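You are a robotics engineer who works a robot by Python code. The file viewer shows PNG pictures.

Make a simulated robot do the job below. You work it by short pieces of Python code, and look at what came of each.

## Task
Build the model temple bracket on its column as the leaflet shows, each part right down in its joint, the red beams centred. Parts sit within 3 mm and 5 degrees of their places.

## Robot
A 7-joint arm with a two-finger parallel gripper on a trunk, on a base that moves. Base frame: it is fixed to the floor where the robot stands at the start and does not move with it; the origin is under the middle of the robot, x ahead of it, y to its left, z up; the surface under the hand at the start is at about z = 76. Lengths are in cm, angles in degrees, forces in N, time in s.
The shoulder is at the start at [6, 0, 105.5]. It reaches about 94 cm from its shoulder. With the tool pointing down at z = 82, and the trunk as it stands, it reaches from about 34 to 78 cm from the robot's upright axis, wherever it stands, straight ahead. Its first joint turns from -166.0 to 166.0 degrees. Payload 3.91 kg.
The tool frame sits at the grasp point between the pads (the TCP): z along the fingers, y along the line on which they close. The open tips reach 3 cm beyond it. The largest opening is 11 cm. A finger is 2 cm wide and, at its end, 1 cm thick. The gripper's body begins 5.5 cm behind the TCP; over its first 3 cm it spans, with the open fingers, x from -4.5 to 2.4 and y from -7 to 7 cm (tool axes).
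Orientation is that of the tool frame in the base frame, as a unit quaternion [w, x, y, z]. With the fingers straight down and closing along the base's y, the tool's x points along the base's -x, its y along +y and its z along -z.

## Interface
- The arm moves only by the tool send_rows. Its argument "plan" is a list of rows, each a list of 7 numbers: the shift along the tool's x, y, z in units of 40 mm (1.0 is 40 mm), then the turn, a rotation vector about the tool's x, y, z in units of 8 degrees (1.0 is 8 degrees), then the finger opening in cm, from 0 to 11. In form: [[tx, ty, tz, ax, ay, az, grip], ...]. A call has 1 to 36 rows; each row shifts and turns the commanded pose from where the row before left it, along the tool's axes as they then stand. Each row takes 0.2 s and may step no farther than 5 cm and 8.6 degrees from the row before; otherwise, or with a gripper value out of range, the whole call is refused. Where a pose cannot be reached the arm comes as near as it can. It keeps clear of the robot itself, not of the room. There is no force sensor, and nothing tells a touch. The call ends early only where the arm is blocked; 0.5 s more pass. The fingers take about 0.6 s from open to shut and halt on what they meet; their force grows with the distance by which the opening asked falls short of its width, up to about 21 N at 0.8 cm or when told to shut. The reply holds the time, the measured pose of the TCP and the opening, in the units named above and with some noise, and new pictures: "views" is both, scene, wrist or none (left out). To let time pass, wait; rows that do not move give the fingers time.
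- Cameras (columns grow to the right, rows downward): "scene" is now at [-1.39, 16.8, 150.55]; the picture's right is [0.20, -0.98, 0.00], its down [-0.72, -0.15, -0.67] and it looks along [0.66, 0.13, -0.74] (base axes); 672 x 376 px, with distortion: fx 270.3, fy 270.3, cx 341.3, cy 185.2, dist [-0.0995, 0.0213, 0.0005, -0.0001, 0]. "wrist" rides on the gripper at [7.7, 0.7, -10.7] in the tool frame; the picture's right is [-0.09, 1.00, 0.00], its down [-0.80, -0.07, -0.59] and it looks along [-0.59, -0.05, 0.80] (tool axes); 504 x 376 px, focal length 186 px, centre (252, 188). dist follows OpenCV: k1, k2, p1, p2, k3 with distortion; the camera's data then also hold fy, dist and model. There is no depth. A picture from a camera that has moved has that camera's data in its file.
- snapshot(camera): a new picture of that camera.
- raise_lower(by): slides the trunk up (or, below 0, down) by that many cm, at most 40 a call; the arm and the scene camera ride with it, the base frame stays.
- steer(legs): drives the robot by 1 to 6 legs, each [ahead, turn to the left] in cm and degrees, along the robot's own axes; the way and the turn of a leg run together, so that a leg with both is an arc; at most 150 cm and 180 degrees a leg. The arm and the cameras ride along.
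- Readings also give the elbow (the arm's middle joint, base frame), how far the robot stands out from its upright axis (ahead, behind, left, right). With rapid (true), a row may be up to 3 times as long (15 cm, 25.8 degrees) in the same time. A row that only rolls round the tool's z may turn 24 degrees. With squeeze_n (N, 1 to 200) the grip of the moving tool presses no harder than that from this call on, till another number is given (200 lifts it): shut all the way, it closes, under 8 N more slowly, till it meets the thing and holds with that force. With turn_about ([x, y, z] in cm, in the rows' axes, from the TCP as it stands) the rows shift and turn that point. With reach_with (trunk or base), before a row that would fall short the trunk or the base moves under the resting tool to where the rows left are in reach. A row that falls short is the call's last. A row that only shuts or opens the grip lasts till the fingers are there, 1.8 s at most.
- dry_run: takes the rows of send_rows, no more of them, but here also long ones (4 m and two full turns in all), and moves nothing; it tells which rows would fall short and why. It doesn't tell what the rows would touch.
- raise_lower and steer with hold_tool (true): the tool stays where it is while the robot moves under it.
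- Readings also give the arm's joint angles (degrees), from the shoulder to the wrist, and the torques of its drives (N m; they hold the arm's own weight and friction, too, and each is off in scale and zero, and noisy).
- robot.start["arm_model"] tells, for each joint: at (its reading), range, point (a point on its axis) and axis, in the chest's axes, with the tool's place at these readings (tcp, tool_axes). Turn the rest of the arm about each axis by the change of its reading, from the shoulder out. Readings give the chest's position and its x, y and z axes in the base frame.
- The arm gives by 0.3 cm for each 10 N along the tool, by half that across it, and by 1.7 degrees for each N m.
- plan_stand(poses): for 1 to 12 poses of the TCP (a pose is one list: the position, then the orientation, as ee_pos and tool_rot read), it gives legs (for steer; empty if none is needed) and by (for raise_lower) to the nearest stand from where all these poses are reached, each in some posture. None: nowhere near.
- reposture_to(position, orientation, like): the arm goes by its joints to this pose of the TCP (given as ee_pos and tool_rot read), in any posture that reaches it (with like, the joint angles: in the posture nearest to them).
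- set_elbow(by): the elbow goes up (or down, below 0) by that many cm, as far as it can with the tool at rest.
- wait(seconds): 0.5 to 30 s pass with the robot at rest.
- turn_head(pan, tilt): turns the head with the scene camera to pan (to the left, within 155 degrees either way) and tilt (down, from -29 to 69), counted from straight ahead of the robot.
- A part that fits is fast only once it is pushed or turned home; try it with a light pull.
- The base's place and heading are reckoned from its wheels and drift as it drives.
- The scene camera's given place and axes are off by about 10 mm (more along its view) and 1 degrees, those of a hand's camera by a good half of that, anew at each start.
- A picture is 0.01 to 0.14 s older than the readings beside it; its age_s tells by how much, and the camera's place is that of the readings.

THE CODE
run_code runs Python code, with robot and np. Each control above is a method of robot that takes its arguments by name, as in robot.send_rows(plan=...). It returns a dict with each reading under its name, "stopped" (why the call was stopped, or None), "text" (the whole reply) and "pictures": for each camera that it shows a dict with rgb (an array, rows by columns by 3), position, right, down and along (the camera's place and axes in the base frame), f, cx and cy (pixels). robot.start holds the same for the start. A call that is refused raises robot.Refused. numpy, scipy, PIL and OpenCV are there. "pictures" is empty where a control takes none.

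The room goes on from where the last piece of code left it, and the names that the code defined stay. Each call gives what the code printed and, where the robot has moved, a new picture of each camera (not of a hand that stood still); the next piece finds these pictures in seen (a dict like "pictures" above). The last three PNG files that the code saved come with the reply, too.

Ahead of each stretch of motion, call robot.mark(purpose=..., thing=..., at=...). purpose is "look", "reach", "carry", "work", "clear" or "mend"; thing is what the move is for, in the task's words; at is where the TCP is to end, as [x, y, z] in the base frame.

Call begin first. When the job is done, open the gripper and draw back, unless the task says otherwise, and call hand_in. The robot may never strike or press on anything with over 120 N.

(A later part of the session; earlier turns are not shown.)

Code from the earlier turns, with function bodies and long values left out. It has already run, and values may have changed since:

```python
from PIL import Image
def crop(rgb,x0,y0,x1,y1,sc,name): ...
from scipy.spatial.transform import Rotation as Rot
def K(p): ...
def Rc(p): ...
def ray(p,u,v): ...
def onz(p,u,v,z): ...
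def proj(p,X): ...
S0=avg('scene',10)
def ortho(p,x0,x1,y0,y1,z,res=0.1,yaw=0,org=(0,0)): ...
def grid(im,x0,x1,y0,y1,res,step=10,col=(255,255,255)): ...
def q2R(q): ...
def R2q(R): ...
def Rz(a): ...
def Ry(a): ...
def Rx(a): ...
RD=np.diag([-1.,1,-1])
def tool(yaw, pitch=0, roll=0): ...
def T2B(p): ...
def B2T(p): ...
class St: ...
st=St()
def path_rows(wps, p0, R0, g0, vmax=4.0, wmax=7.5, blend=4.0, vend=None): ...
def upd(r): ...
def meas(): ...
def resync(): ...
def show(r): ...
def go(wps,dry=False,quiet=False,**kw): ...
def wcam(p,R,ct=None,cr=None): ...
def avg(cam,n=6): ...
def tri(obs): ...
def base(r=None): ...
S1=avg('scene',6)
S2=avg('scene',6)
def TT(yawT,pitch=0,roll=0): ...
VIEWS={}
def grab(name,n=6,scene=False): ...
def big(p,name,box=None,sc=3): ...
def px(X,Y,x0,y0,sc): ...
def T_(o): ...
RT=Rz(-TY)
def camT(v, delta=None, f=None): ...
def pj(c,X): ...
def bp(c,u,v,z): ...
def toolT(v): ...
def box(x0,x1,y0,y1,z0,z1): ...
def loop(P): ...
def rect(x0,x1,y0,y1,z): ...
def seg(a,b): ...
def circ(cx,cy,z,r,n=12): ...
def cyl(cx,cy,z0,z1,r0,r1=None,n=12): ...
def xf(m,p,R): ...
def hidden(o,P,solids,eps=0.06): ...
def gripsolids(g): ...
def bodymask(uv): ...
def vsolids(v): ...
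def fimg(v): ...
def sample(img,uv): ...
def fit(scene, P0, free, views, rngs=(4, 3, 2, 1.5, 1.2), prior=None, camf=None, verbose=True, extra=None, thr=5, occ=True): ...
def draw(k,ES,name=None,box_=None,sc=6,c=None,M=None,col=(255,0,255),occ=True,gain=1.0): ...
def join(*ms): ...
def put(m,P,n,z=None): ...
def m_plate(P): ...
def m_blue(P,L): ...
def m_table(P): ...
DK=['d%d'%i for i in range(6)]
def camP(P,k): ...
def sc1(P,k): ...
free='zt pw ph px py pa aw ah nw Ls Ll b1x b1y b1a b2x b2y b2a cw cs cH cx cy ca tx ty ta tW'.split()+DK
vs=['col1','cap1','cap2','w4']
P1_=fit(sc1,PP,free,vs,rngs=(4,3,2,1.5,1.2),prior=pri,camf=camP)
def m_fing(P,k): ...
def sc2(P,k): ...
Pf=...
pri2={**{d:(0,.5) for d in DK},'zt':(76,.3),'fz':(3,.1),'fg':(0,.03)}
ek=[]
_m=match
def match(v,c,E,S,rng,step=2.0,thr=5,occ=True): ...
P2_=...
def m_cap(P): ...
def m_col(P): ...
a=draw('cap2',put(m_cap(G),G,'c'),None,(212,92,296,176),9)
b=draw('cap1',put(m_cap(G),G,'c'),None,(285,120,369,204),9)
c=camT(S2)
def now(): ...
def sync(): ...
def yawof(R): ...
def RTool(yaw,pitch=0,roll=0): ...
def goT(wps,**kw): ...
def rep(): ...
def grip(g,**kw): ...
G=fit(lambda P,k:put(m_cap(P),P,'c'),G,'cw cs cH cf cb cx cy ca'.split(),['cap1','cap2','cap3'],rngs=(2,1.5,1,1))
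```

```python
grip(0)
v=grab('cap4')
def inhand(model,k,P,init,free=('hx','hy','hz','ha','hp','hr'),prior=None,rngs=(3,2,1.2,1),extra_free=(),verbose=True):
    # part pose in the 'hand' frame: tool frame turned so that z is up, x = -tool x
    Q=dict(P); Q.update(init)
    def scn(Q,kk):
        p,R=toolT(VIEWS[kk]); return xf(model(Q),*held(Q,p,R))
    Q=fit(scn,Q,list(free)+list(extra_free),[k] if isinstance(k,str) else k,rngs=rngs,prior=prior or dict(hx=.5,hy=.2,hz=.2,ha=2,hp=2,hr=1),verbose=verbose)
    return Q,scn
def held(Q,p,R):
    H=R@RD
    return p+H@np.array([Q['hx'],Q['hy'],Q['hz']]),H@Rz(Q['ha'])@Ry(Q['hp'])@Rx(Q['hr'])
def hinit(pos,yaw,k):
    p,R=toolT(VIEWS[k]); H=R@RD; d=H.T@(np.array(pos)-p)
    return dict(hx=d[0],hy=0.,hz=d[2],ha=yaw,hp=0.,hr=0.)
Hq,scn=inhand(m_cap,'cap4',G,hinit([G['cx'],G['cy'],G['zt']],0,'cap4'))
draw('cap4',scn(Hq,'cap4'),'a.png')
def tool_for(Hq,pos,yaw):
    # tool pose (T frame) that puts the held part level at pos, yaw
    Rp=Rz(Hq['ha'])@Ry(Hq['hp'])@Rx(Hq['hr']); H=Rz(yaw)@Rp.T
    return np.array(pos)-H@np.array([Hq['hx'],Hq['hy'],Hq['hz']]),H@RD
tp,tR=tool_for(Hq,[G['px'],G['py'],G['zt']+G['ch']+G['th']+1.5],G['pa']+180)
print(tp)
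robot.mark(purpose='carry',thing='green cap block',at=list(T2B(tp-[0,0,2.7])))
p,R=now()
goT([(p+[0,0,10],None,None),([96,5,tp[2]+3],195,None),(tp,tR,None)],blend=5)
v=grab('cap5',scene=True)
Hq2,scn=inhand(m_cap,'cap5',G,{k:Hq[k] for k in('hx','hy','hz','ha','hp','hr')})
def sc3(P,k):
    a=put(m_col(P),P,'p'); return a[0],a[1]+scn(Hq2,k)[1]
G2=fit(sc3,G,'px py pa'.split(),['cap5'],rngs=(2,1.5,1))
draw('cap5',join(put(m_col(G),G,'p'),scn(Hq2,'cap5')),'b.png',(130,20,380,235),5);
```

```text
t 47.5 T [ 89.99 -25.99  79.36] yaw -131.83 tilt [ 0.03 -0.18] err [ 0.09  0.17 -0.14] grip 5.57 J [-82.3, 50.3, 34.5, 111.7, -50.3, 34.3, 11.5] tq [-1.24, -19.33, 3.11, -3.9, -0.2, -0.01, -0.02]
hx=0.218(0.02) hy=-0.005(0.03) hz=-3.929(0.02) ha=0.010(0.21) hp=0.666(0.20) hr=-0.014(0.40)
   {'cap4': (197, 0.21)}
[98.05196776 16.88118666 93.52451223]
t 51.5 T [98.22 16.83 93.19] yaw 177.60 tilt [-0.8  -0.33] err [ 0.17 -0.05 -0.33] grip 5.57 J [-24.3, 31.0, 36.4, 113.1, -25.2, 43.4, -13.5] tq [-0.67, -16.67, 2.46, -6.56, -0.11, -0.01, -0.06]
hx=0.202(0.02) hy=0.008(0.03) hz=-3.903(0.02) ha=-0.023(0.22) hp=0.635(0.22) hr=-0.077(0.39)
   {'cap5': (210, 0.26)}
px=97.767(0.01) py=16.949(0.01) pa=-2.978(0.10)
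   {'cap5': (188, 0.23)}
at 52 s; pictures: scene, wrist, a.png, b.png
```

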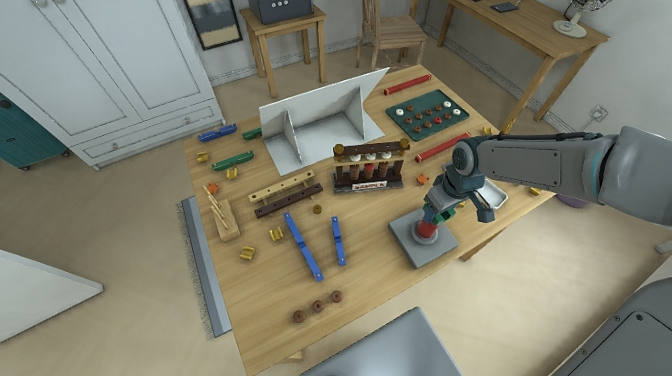

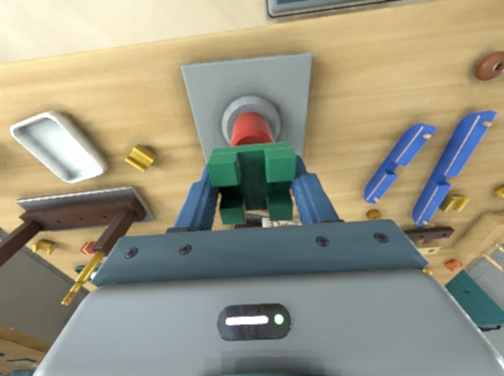

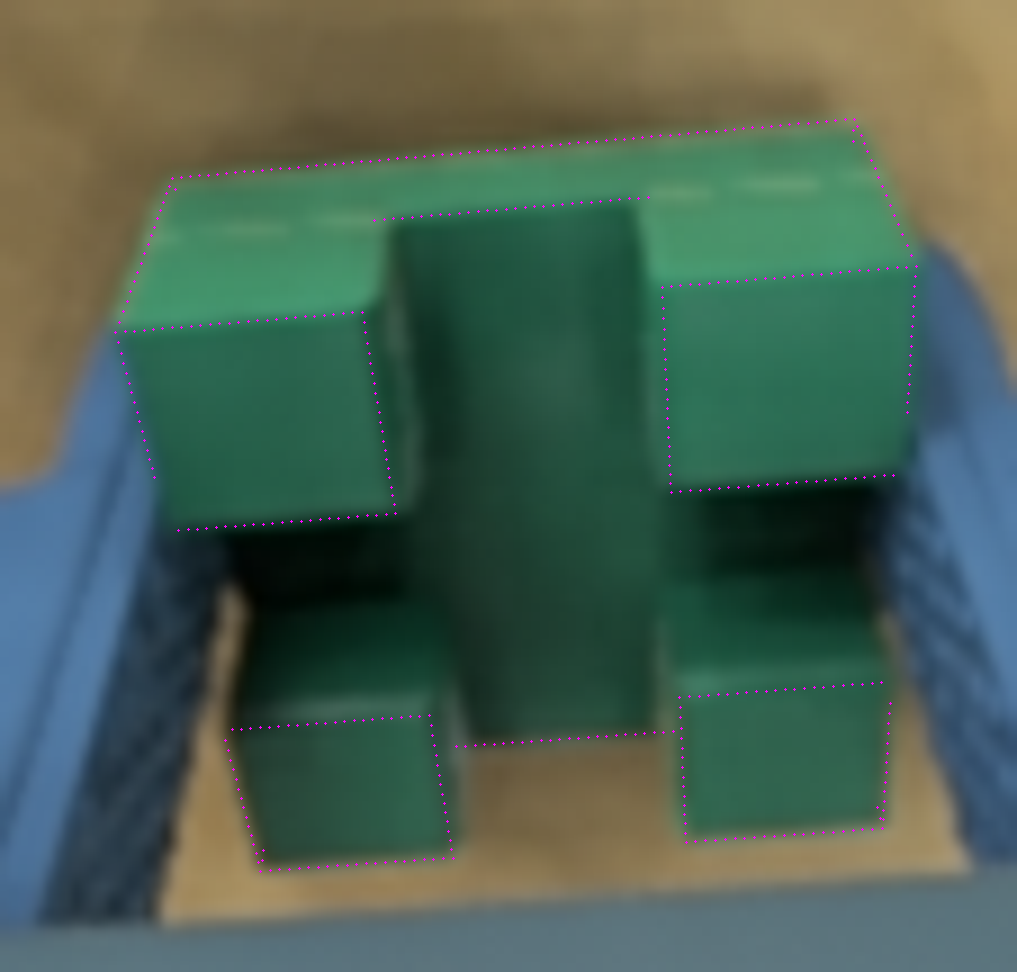

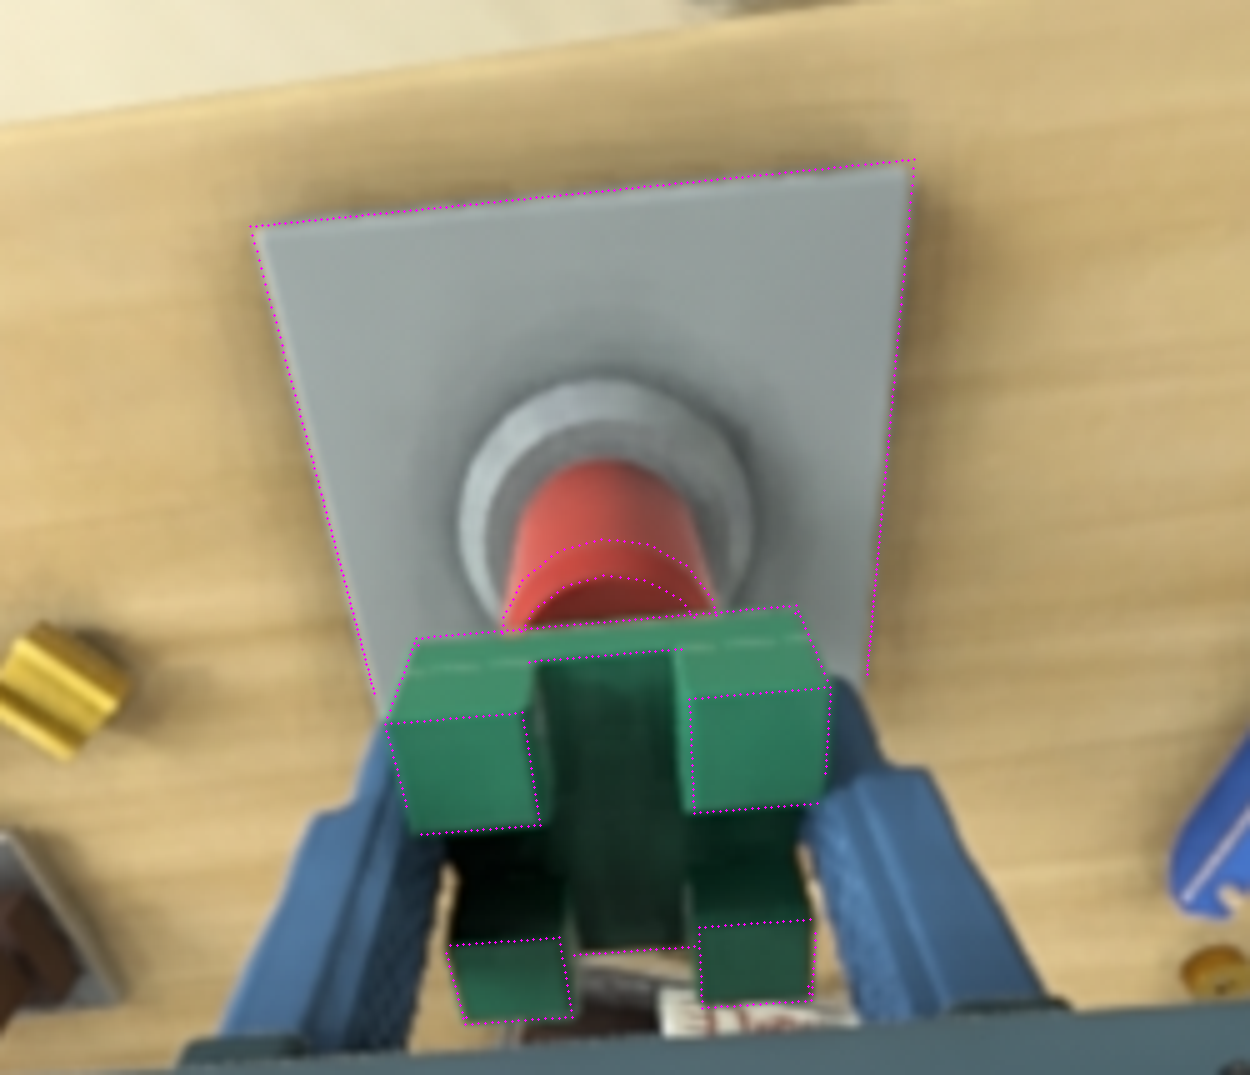

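```python
Hq=dict(Hq2,hp=0.15,hx=0.24,hr=0,hy=0,ha=0)
G.update(px=97.78,py=16.93,pa=-2.9)
zc=G['zt']+G['ch']
def partnow(Hq):
    p,R=now(); q,Q=held(Hq,p,R); return q,Q
def perr(Hq,pos,yaw):
    q,Q=partnow(Hq); e=q-np.array(pos); r=np.degrees(Rot.from_matrix(Q@Rz(yaw).T).as_rotvec())
    print('   part err',e.round(2),'rot',r.round(2)); return e,r
tgt=np.array([G['px'],G['py'],zc]); ty=G['pa']+180
sync()
tp,tR=tool_for(Hq,tgt+[0,0,G['th']+0.3],ty)
goT([(tp,tR,None)],vmax=1.0); perr(Hq,tgt,ty)
r=robot.wait(seconds=0.5); upd(r); rep(); perr(Hq,tgt,ty)
```

```text
t 52.5 T [97.75 16.86 92.4 ] yaw 176.97 tilt [-0.04  0.31] err [-0.28 -0.05  0.1 ] grip 5.57 J [-26.3, 32.2, 34.8, 112.5, -26.6, 43.2, -11.4] tq [-0.63, -15.45, 2.25, -5.74, -0.1, -0.01, -0.12]
   part err [-0.27 -0.03  1.64] rot [ 0.3  -0.11 -0.13]
t 53.0 T [97.75 16.85 92.4 ] yaw 176.98 tilt [-0.13  0.25] err [-0.28 -0.07  0.1 ] grip 5.57 J [-26.2, 32.1, 34.9, 112.6, -26.5, 43.1, -11.5] tq [-0.76, -17.05, 2.16, -6.07, -0.14, 0.0, -0.03]
   part err [-0.28 -0.05  1.64] rot [ 0.24 -0.02 -0.12]
at 53 s; pictures: scene, wrist
```

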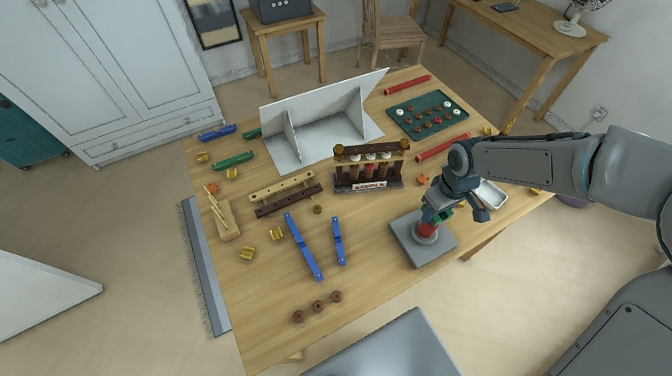

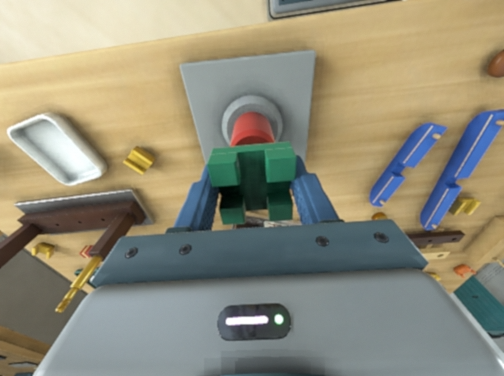

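```python
def nudge(d,rot=None,g=None,n=1,quiet=False,**kw):
    # relative move in T frame
    d=T2B(d); R=st.R; rows=[]
    rv=np.zeros(3) if rot is None else R.T@T2B(rot)
    for i in range(n):
        rows.append([*(R.T@d/n/4),*(rv/n/8),st.g if g is None else g]); R=R@Rot.from_rotvec(np.radians(rv/n)).as_matrix()
    r=robot.send_rows(plan=[[float(x) for x in w] for w in rows],**kw); upd(r)
    st.p=st.p+d; st.R=R
    if g is not None: st.g=g
    if r['stopped']: print('STOP',r['text'])
    if not quiet: rep()
    return r
nudge([0.22,0.04,-0.2]); perr(Hq,tgt,ty)
```

```text
t 53.6 T [98.06 17.06 92.28] yaw 177.08 tilt [-0.18  0.18] err [-0.19  0.11  0.18] grip 5.57 J [-25.9, 32.2, 34.8, 112.8, -26.7, 42.9, -11.8] tq [-0.38, -16.51, 2.2, -6.02, -0.15, -0.03, -0.05]
   part err [0.03 0.16 1.52] rot [ 0.17  0.03 -0.02]
at 54 s; pictures: scene, wrist
```

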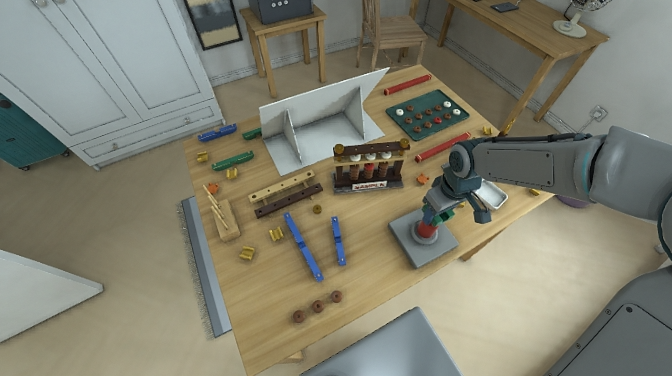

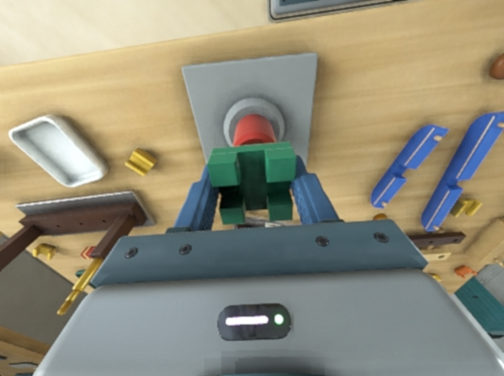

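```python
robot.mark(purpose='work',thing='green cap block',at=list(T2B(tool_for(Hq,tgt,ty)[0])))
nudge([-0.06,-0.1,-0.75],n=3); e,r_=perr(Hq,tgt,ty)
v=grab('cap6',n=3)
Hq3,scn=inhand(m_cap,'cap6',G,{k:Hq[k] for k in('hx','hy','hz','ha','hp','hr')})
```

```text
t 54.7 T [98.06 16.9  91.46] yaw 177.05 tilt [-0.16  0.21] err [-0.13  0.04  0.11] grip 5.57 J [-26.5, 32.9, 34.2, 113.2, -27.3, 41.9, -11.1] tq [-1.23, -16.0, 2.0, -6.23, -0.29, -0.08, 0.04]
   part err [ 0.03 -0.    0.69] rot [ 0.2   0.01 -0.05]
hx=0.213(0.02) hy=-0.003(0.03) hz=-3.920(0.02) ha=-0.073(0.22) hp=0.642(0.23) hr=-0.253(0.40)
   {'cap6': (208, 0.29)}
at 55 s; pictures: scene, wrist
```

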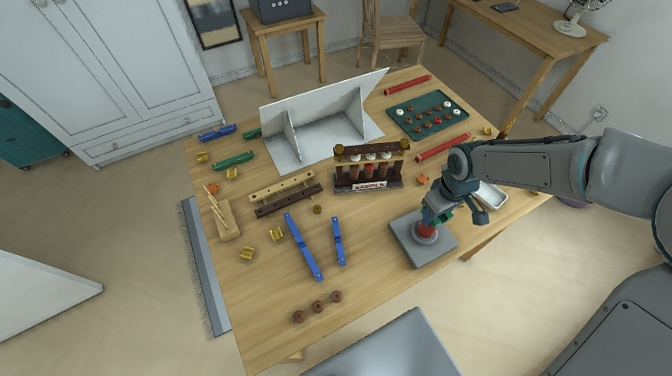

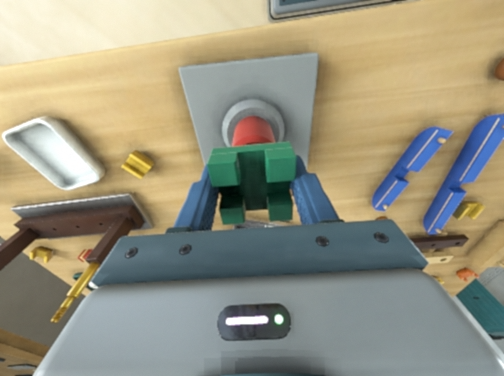

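```python
nudge([0,0,-1.0],n=4); e,r_=perr(Hq,tgt,ty)
v=grab('cap7',n=3)
Hq3,scn=inhand(m_cap,'cap7',G,{k:Hq[k] for k in('hx','hy','hz','ha','hp','hr')})
```

```text
t 55.8 T [97.96 16.78 90.41] yaw 177.07 tilt [-0.11  0.16] err [-0.23 -0.08  0.06] grip 5.57 J [-27.3, 33.9, 33.4, 113.3, -28.2, 40.7, -10.3] tq [-0.63, -16.67, 2.33, -6.44, -0.16, 0.02, -0.09]
   part err [-0.07 -0.13 -0.35] rot [ 0.15 -0.04 -0.03]
hx=0.220(0.02) hy=-0.007(0.03) hz=-3.926(0.02) ha=-0.067(0.22) hp=0.624(0.23) hr=-0.338(0.39)
   {'cap7': (206, 0.26)}
at 56 s; pictures: scene, wrist
```

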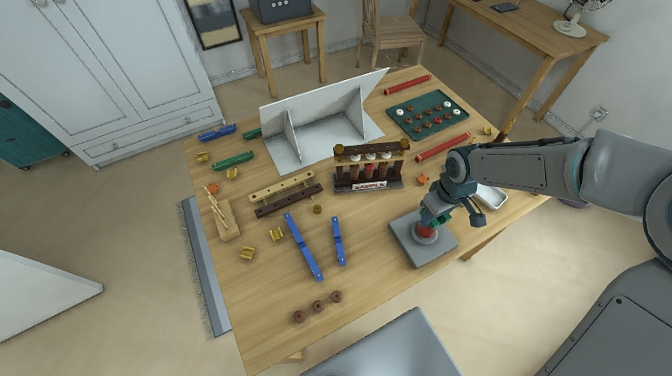

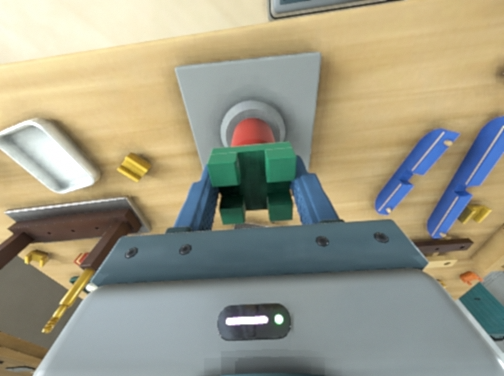

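```python
G2=fit(sc3,G,'px py pa zt'.split(),['cap7'],rngs=(2,1.5,1))
nudge([0.02,0.05,-0.5],n=2); e,r_=perr(Hq,tgt,ty)
v=grab('cap8',n=3)
Hq3,scn=inhand(m_cap,'cap8',G,{k:Hq[k] for k in('hx','hy','hz','ha','hp','hr')})
G2=fit(sc3,G,'px py pa zt'.split(),['cap8'],rngs=(2,1.5,1))
```

```text
px=97.702(0.01) py=16.821(0.01) pa=-3.090(0.08) zt=75.425(0.03)
   {'cap7': (176, 0.16)}
t 56.4 T [98.07 16.99 90.35] yaw 177.05 tilt [-0.09 -0.01] err [-0.14  0.08  0.5 ] grip 5.57 J [-27.2, 34.2, 33.4, 113.2, -28.1, 40.7, -10.4] tq [-0.23, -13.93, 0.26, -4.35, -0.48, -0.2, -0.06]
   part err [ 0.04  0.07 -0.41] rot [-0.01 -0.06 -0.05]
hx=0.225(0.02) hy=-0.002(0.03) hz=-3.933(0.02) ha=-0.011(0.23) hp=0.612(0.23) hr=-0.225(0.39)
   {'cap8': (201, 0.24)}
px=97.839(0.01) py=17.022(0.01) pa=-3.114(0.08) zt=75.446(0.03)
   {'cap8': (173, 0.19)}
at 56 s; pictures: scene, wrist
```

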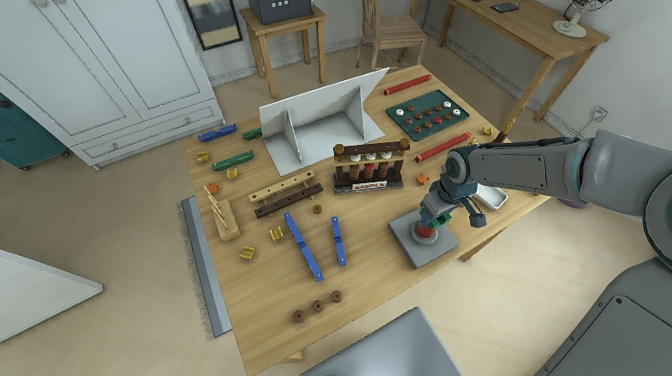

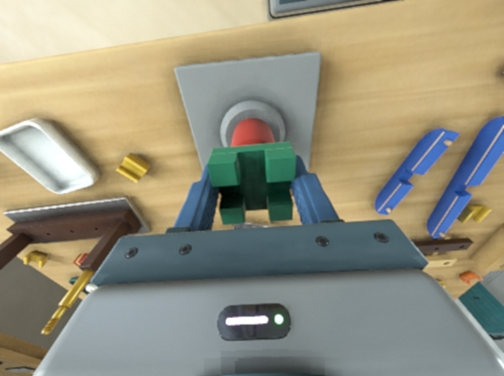

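```python
nudge([0,0,-0.45],n=2); e,r_=perr(Hq,tgt,ty)
v=grab('cap9',n=3)
Hq3,scn=inhand(m_cap,'cap9',G,{k:Hq[k] for k in('hx','hy','hz','ha','hp','hr')})
G2=fit(sc3,G,'px py pa zt'.split(),['cap9'],rngs=(2,1.5,1))
def m_plate2(P):
    h=P['pw']/2; E,S=m_plate(P); return E+rect(-h,h,-h,h,0),S
G3=fit(lambda P,k:put(m_plate2(P),P,'p'),G,'px py pa zt ph'.split(),['cap1','col1','cap5'],rngs=(2,1.5,1))
draw('cap1',put(m_plate2(G3),G3,'p'),'a.png');
```

```text
t 57.0 T [97.87 17.03 90.35] yaw 177.11 tilt [-0.19  0.16] err [-0.34  0.13  0.95] grip 5.58 J [-27.4, 34.3, 33.2, 113.1, -28.3, 40.6, -10.3] tq [-0.55, -8.58, -1.27, -1.93, -0.66, -0.5, -0.04]
   part err [-0.17  0.13 -0.41] rot [0.15 0.04 0.01]
hx=0.226(0.02) hy=0.004(0.03) hz=-3.918(0.02) ha=-0.098(0.22) hp=0.594(0.23) hr=-0.071(0.39)
   {'cap9': (205, 0.23)}
px=97.607(0.01) py=17.069(0.01) pa=-3.051(0.09) zt=75.465(0.02)
   {'cap9': (178, 0.18)}
px=97.749(0.01) py=16.964(0.01) pa=-2.950(0.07) zt=75.674(0.03) ph=2.354(0.03)
   {'cap1': (142, 0.24), 'col1': (199, 0.33), 'cap5': (215, 0.36)}
at 57 s; pictures: scene, wrist, a.png
```

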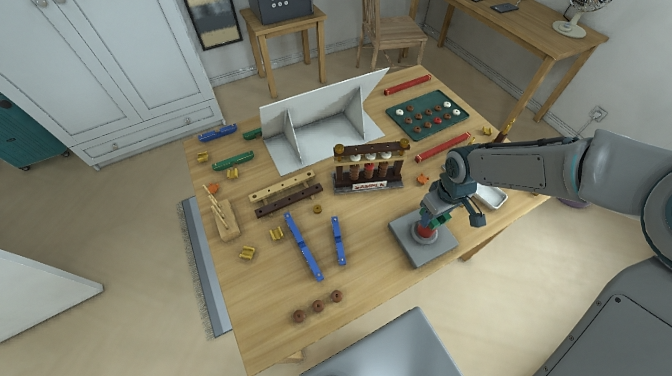

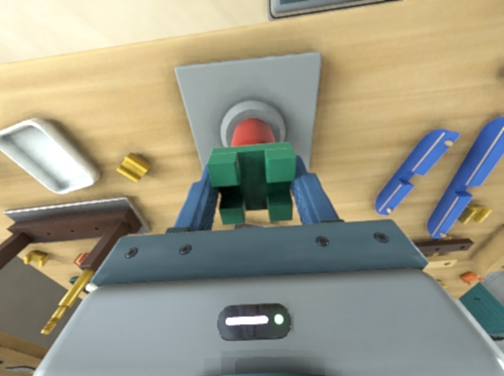

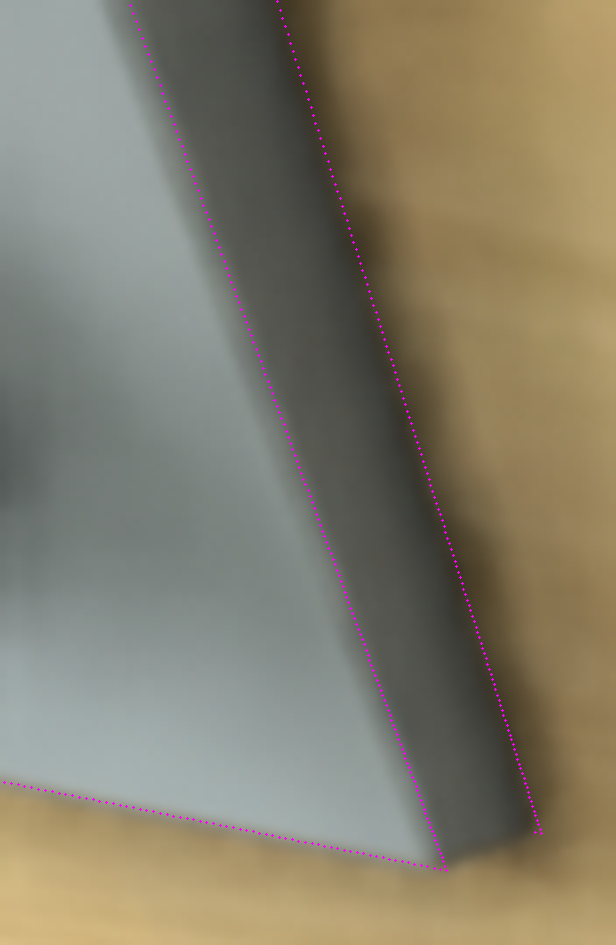

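```python
dz=75.7-G['zt']
G.update(zt=75.7,cH=G['cH']-dz,cf=G['cf']-dz,cb=G['cb']-dz,ch=11.0,ph=2.36,ah=G['ah']-dz,th=1.35,cw=5.55)
# keep the commanded pose, with the mean offset seen so far taken out
st.p=st.p+T2B([-0.17,0.05,0.1])
robot.mark(purpose='clear',thing='green cap block',at=list(T2B([98,17,97])))
nudge([0,0,0.75],quiet=True); grip(7.5)
p=B2T(st.p)
goT([(p+[0,0,6.5],None,None)],vmax=3)
v=grab('c10')
def m_stack0(P): return join(m_col(P),xf(m_cap(P),np.array([0,0,P['ch']]),np.eye(3)))
G2=fit(lambda P,k:put(m_plate(P),P,'p'),G,'px py pa zt'.split(),['c10'],rngs=(2,1.5,1))
G3=fit(lambda P,k:put(m_cap(P),P,'c',P['cz']),dict(G2,cx=97.8,cy=16.9,ca=-3,cz=86.7),'cx cy ca cz'.split(),['c10'],rngs=(2,1.5,1))
draw('c10',put(m_stack0(G2),G2,'p'),'a.png')
ims=[np.array(Image.fromarray(x).resize((600,300),Image.LANCZOS)) for x in (S2['rgb'][118:146,190:246],S0['rgb'][266:294,438:494],np.rot90(S2['rgb'][143:199,510:538]),np.rot90(VIEWS['cap5']['rgb'][113:213,350:450])[15:85],S0['rgb'][130:158,176:232],S1['rgb'][196:224,342:398])]
Image.fromarray(np.vstack([np.hstack(ims[i:i+2]) for i in(0,2,4)])).save('b.png')
```

```text
t 58.2 T [98.09 16.94 90.21] yaw 177.10 tilt [-0.14  0.09] err [ 0.05 -0.02 -0.04] grip 7.49 J [-27.1, 34.0, 33.3, 113.4, -28.2, 40.5, -10.5] tq [-1.11, -16.67, 1.97, -5.58, -0.21, 0.01, 0.03]
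t 59.7 T [98.13 16.88 96.6 ] yaw 177.09 tilt [-0.14  0.07] err [ 0.09 -0.08 -0.15] grip 7.49 J [-23.5, 27.7, 37.7, 111.1, -22.3, 48.4, -15.2] tq [-0.73, -14.65, 1.79, -6.96, -0.12, 0.12, -0.04]
px=97.824(0.01) py=16.883(0.01) pa=-3.086(0.10) zt=75.640(0.04)
   {'c10': (187, 0.16)}
cx=97.784(0.02) cy=16.864(0.01) ca=-2.827(0.25) cz=86.377(0.05)
   {'c10': (162, 0.26)}
at 60 s; pictures: scene, wrist, a.png, b.png
```

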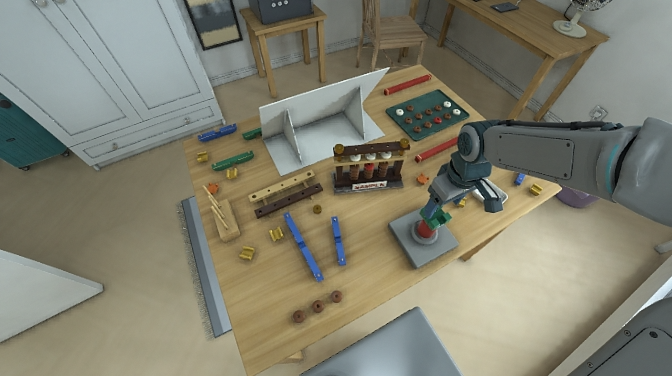

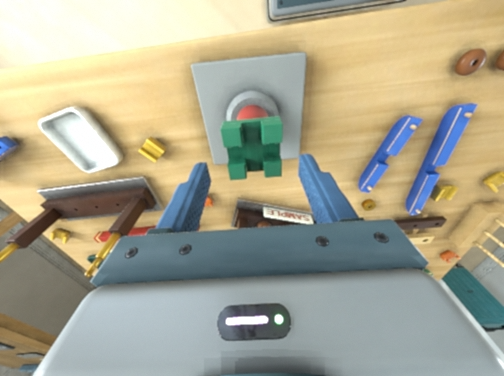

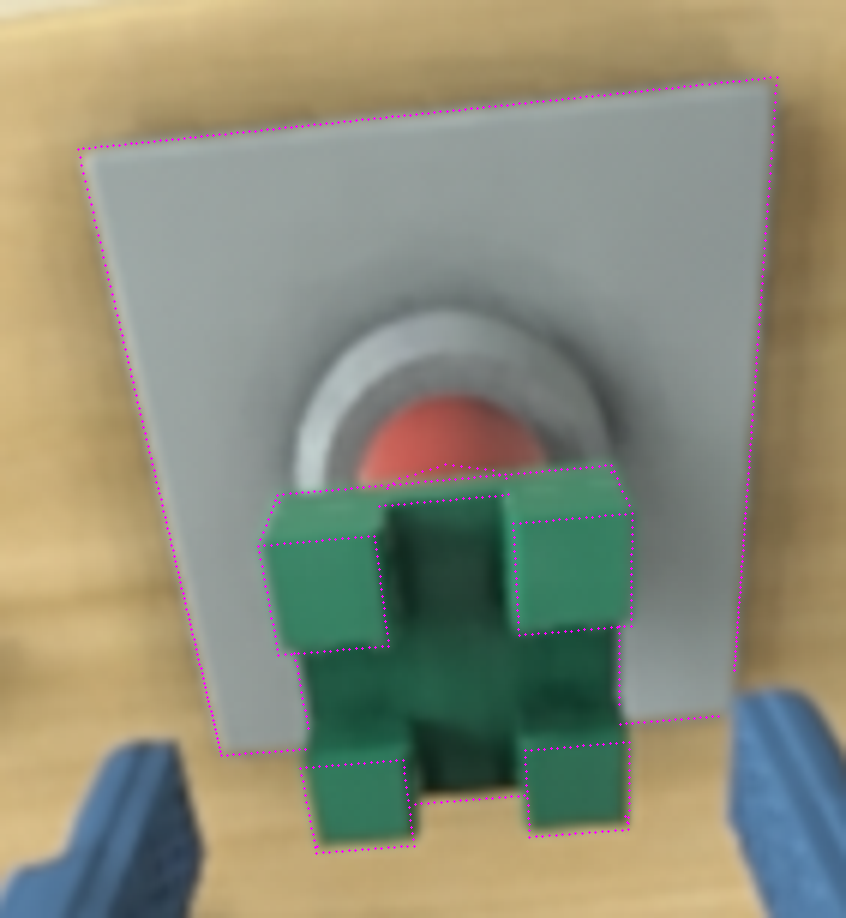

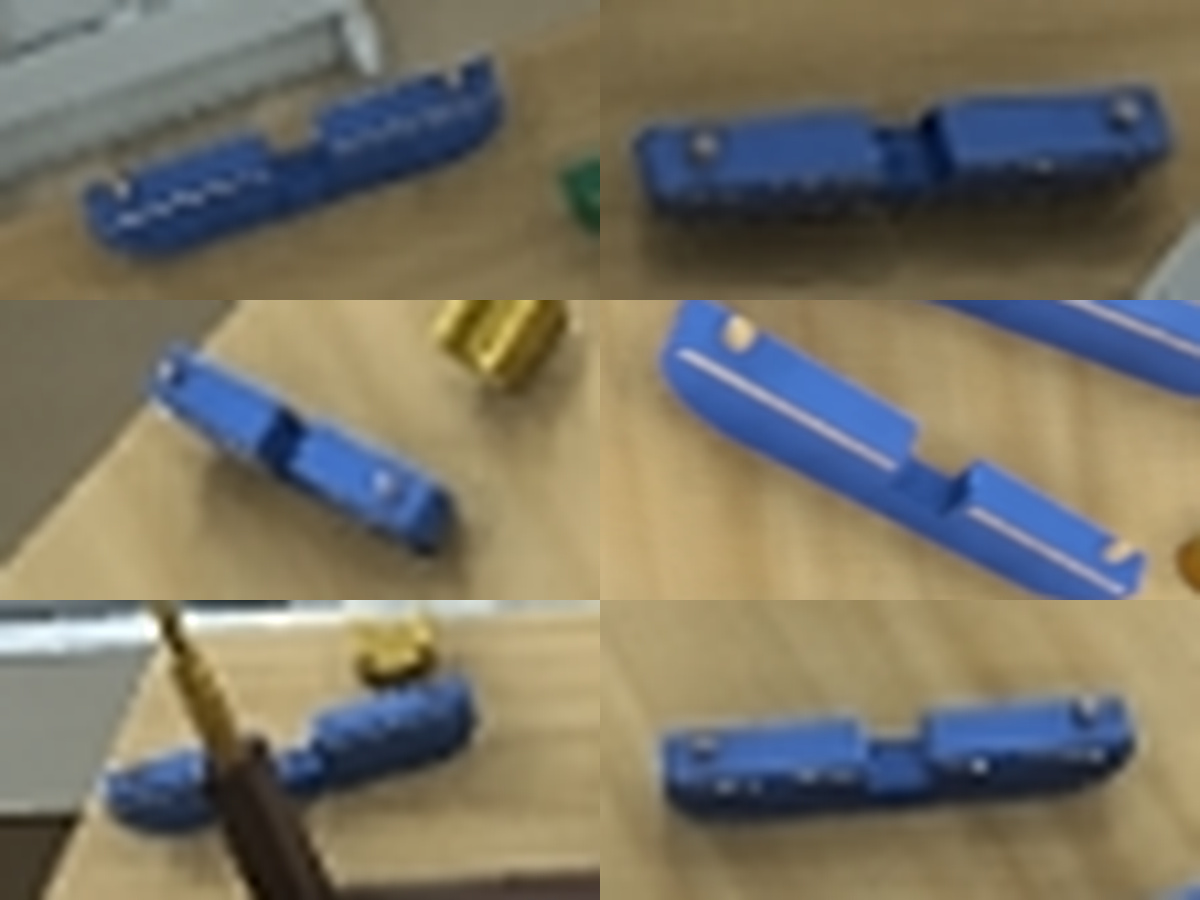

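```python
G['cw']=5.5
def dirv(a): return np.array([np.cos(np.radians(a)),np.sin(np.radians(a)),0])
ya=G['b1a']+180
gp=np.array([G['b1x'],G['b1y'],G['zt']+1.6+2.95])+1.95*dirv(ya)
robot.mark(purpose='reach',thing='short blue arm',at=list(T2B(gp)))
goT([([92,4,96],170,5),(gp+[0,0,5],ya,4)],blend=5)
v=grab('b1a')
G2=fit(lambda P,k:put(m_blue(P,'Ls'),P,'b1'),G,'b1x b1y b1a'.split(),['b1a'],rngs=(2,1.5,1))
draw('b1a',put(m_blue(G2,'Ls'),G2,'b1'),'a.png');
```

```text
t 62.3 T [85.5  -4.97 85.17] yaw 160.72 tilt [0.15 0.18] err [-0.08  0.09 -0.08] grip 4.04 J [-63.9, 42.1, 26.4, 107.0, -29.2, 37.9, 36.0] tq [-0.65, -18.7, 2.09, -5.13, -0.21, -0.04, -0.06]
b1x=87.420(0.02) b1y=-5.632(0.01) b1a=-19.185(0.08)
   {'b1a': (163, 0.12)}
at 62 s; pictures: scene, wrist, a.png
```

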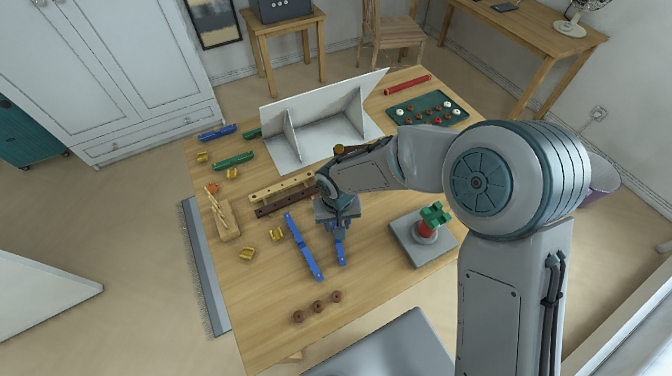

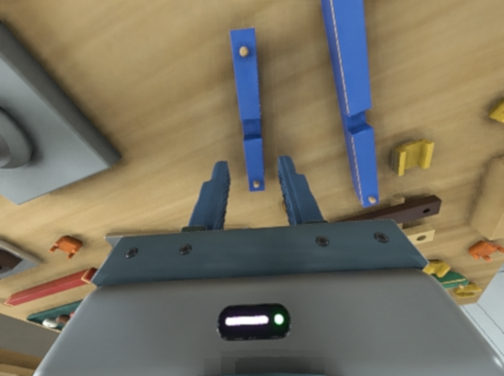

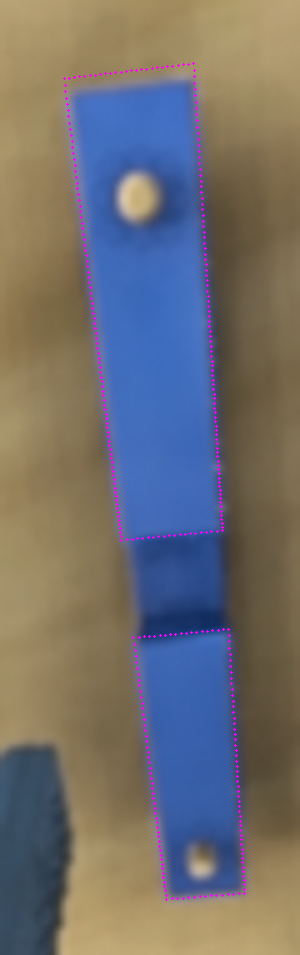

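```python
gp[2]-=0.1
goT([(gp,None,3.2)],vmax=2.5)
v=grab('b1b')
grip(0)
v=grab('b1c')
def m_blue(P,L,pegs=True):
    l=P[L]/2;w=P['aw']/2;h=P['ah'];n=P['nw']/2;pp=l-P['pe']
    E=[];S=[box(-n-.01,n+.01,-w,w,0,P['nf'])]
    for s in(1,-1):
        E+=rect(s*n,s*l,-w,w,h)
        if pegs: E+=circ(s*pp,0,h+P['pz'],P['pr'],6)
        E+=seg([0,s*w,0],[l-2.6,s*w,0])+seg([0,s*w,0],[-l+2.6,s*w,0])
        S.append(np.array([[s*x,y,z] for y in(-w,w) for x,z in((n,0),(l-2.6,0),(l-.6,.7),(l,1.5),(l,h),(n,h))]))
    return E,S
G.update(pe=1.3,pz=0.5,pr=0.3,nf=1.2,ah=2.4,aw=1.7,Ls=14.5)
vsb=['b1a','b1b','cap1','col1','c10']
def viewerr(P,vs,sp=0.08,sr=0.08):
    ek=[];pr={}
    for k in vs:
        for i in range(6): P['%s_%d'%(k,i)]=0.; ek.append('%s_%d'%(k,i)); pr['%s_%d'%(k,i)]=(0,sp if i<3 else sr)
    return ek,pr
def scb(P,k): return join(put(m_blue(P,'Ls',False),P,'b1'),put(m_blue(P,'Ll',False),P,'b2'))
Q=dict(G); ek,pr=viewerr(Q,vsb)
Q=fit(scb,Q,'aw ah nw Ls Ll b1x b1y b1a b2x b2y b2a'.split()+ek,vsb,rngs=(3,2,1.2,1),prior=pr,camf=camP,verbose=False)
print({k:round(Q[k],2) for k in 'aw ah nw Ls Ll b1x b1y b1a b2x b2y b2a'.split()})
draw('b1b',scb(Q,'b1b'),'a.png',(200,0,440,235),5,c=camP(Q,'b1b'))
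draw('b1a',scb(Q,'b1a'),'b.png',(200,0,440,235),5,c=camP(Q,'b1a'))
draw('c10',scb(Q,'c10'),'c.png',(345,90,490,230),8,c=camP(Q,'c10'));
```

```text
t 63.8 T [85.41 -4.88 80.05] yaw 160.66 tilt [0.03 0.25] err [-0.17  0.17 -0.1 ] grip 3.24 J [-66.1, 48.0, 23.3, 106.2, -33.4, 32.8, 39.3] tq [-0.92, -19.76, 2.51, -5.07, -0.12, 0.07, -0.11]
t 64.4 T [85.43 -4.94 80.04] yaw 160.67 tilt [0.14 0.22] err [-0.14  0.11 -0.11] grip 1.7 J [-66.1, 48.0, 23.4, 106.2, -33.3, 32.9, 39.3] tq [-0.43, -19.97, 2.31, -5.54, -0.12, 0.0, -0.09]
{'aw': 1.87, 'ah': 2.46, 'nw': 1.89, 'Ls': 14.59, 'Ll': 23.08, 'b1x': 87.35, 'b1y': -5.66, 'b1a': -19.17, 'b2x': 83.77, 'b2y': -15.32, 'b2a': 0.75}
at 64 s; pictures: scene, wrist, a.png, b.png, c.png
```

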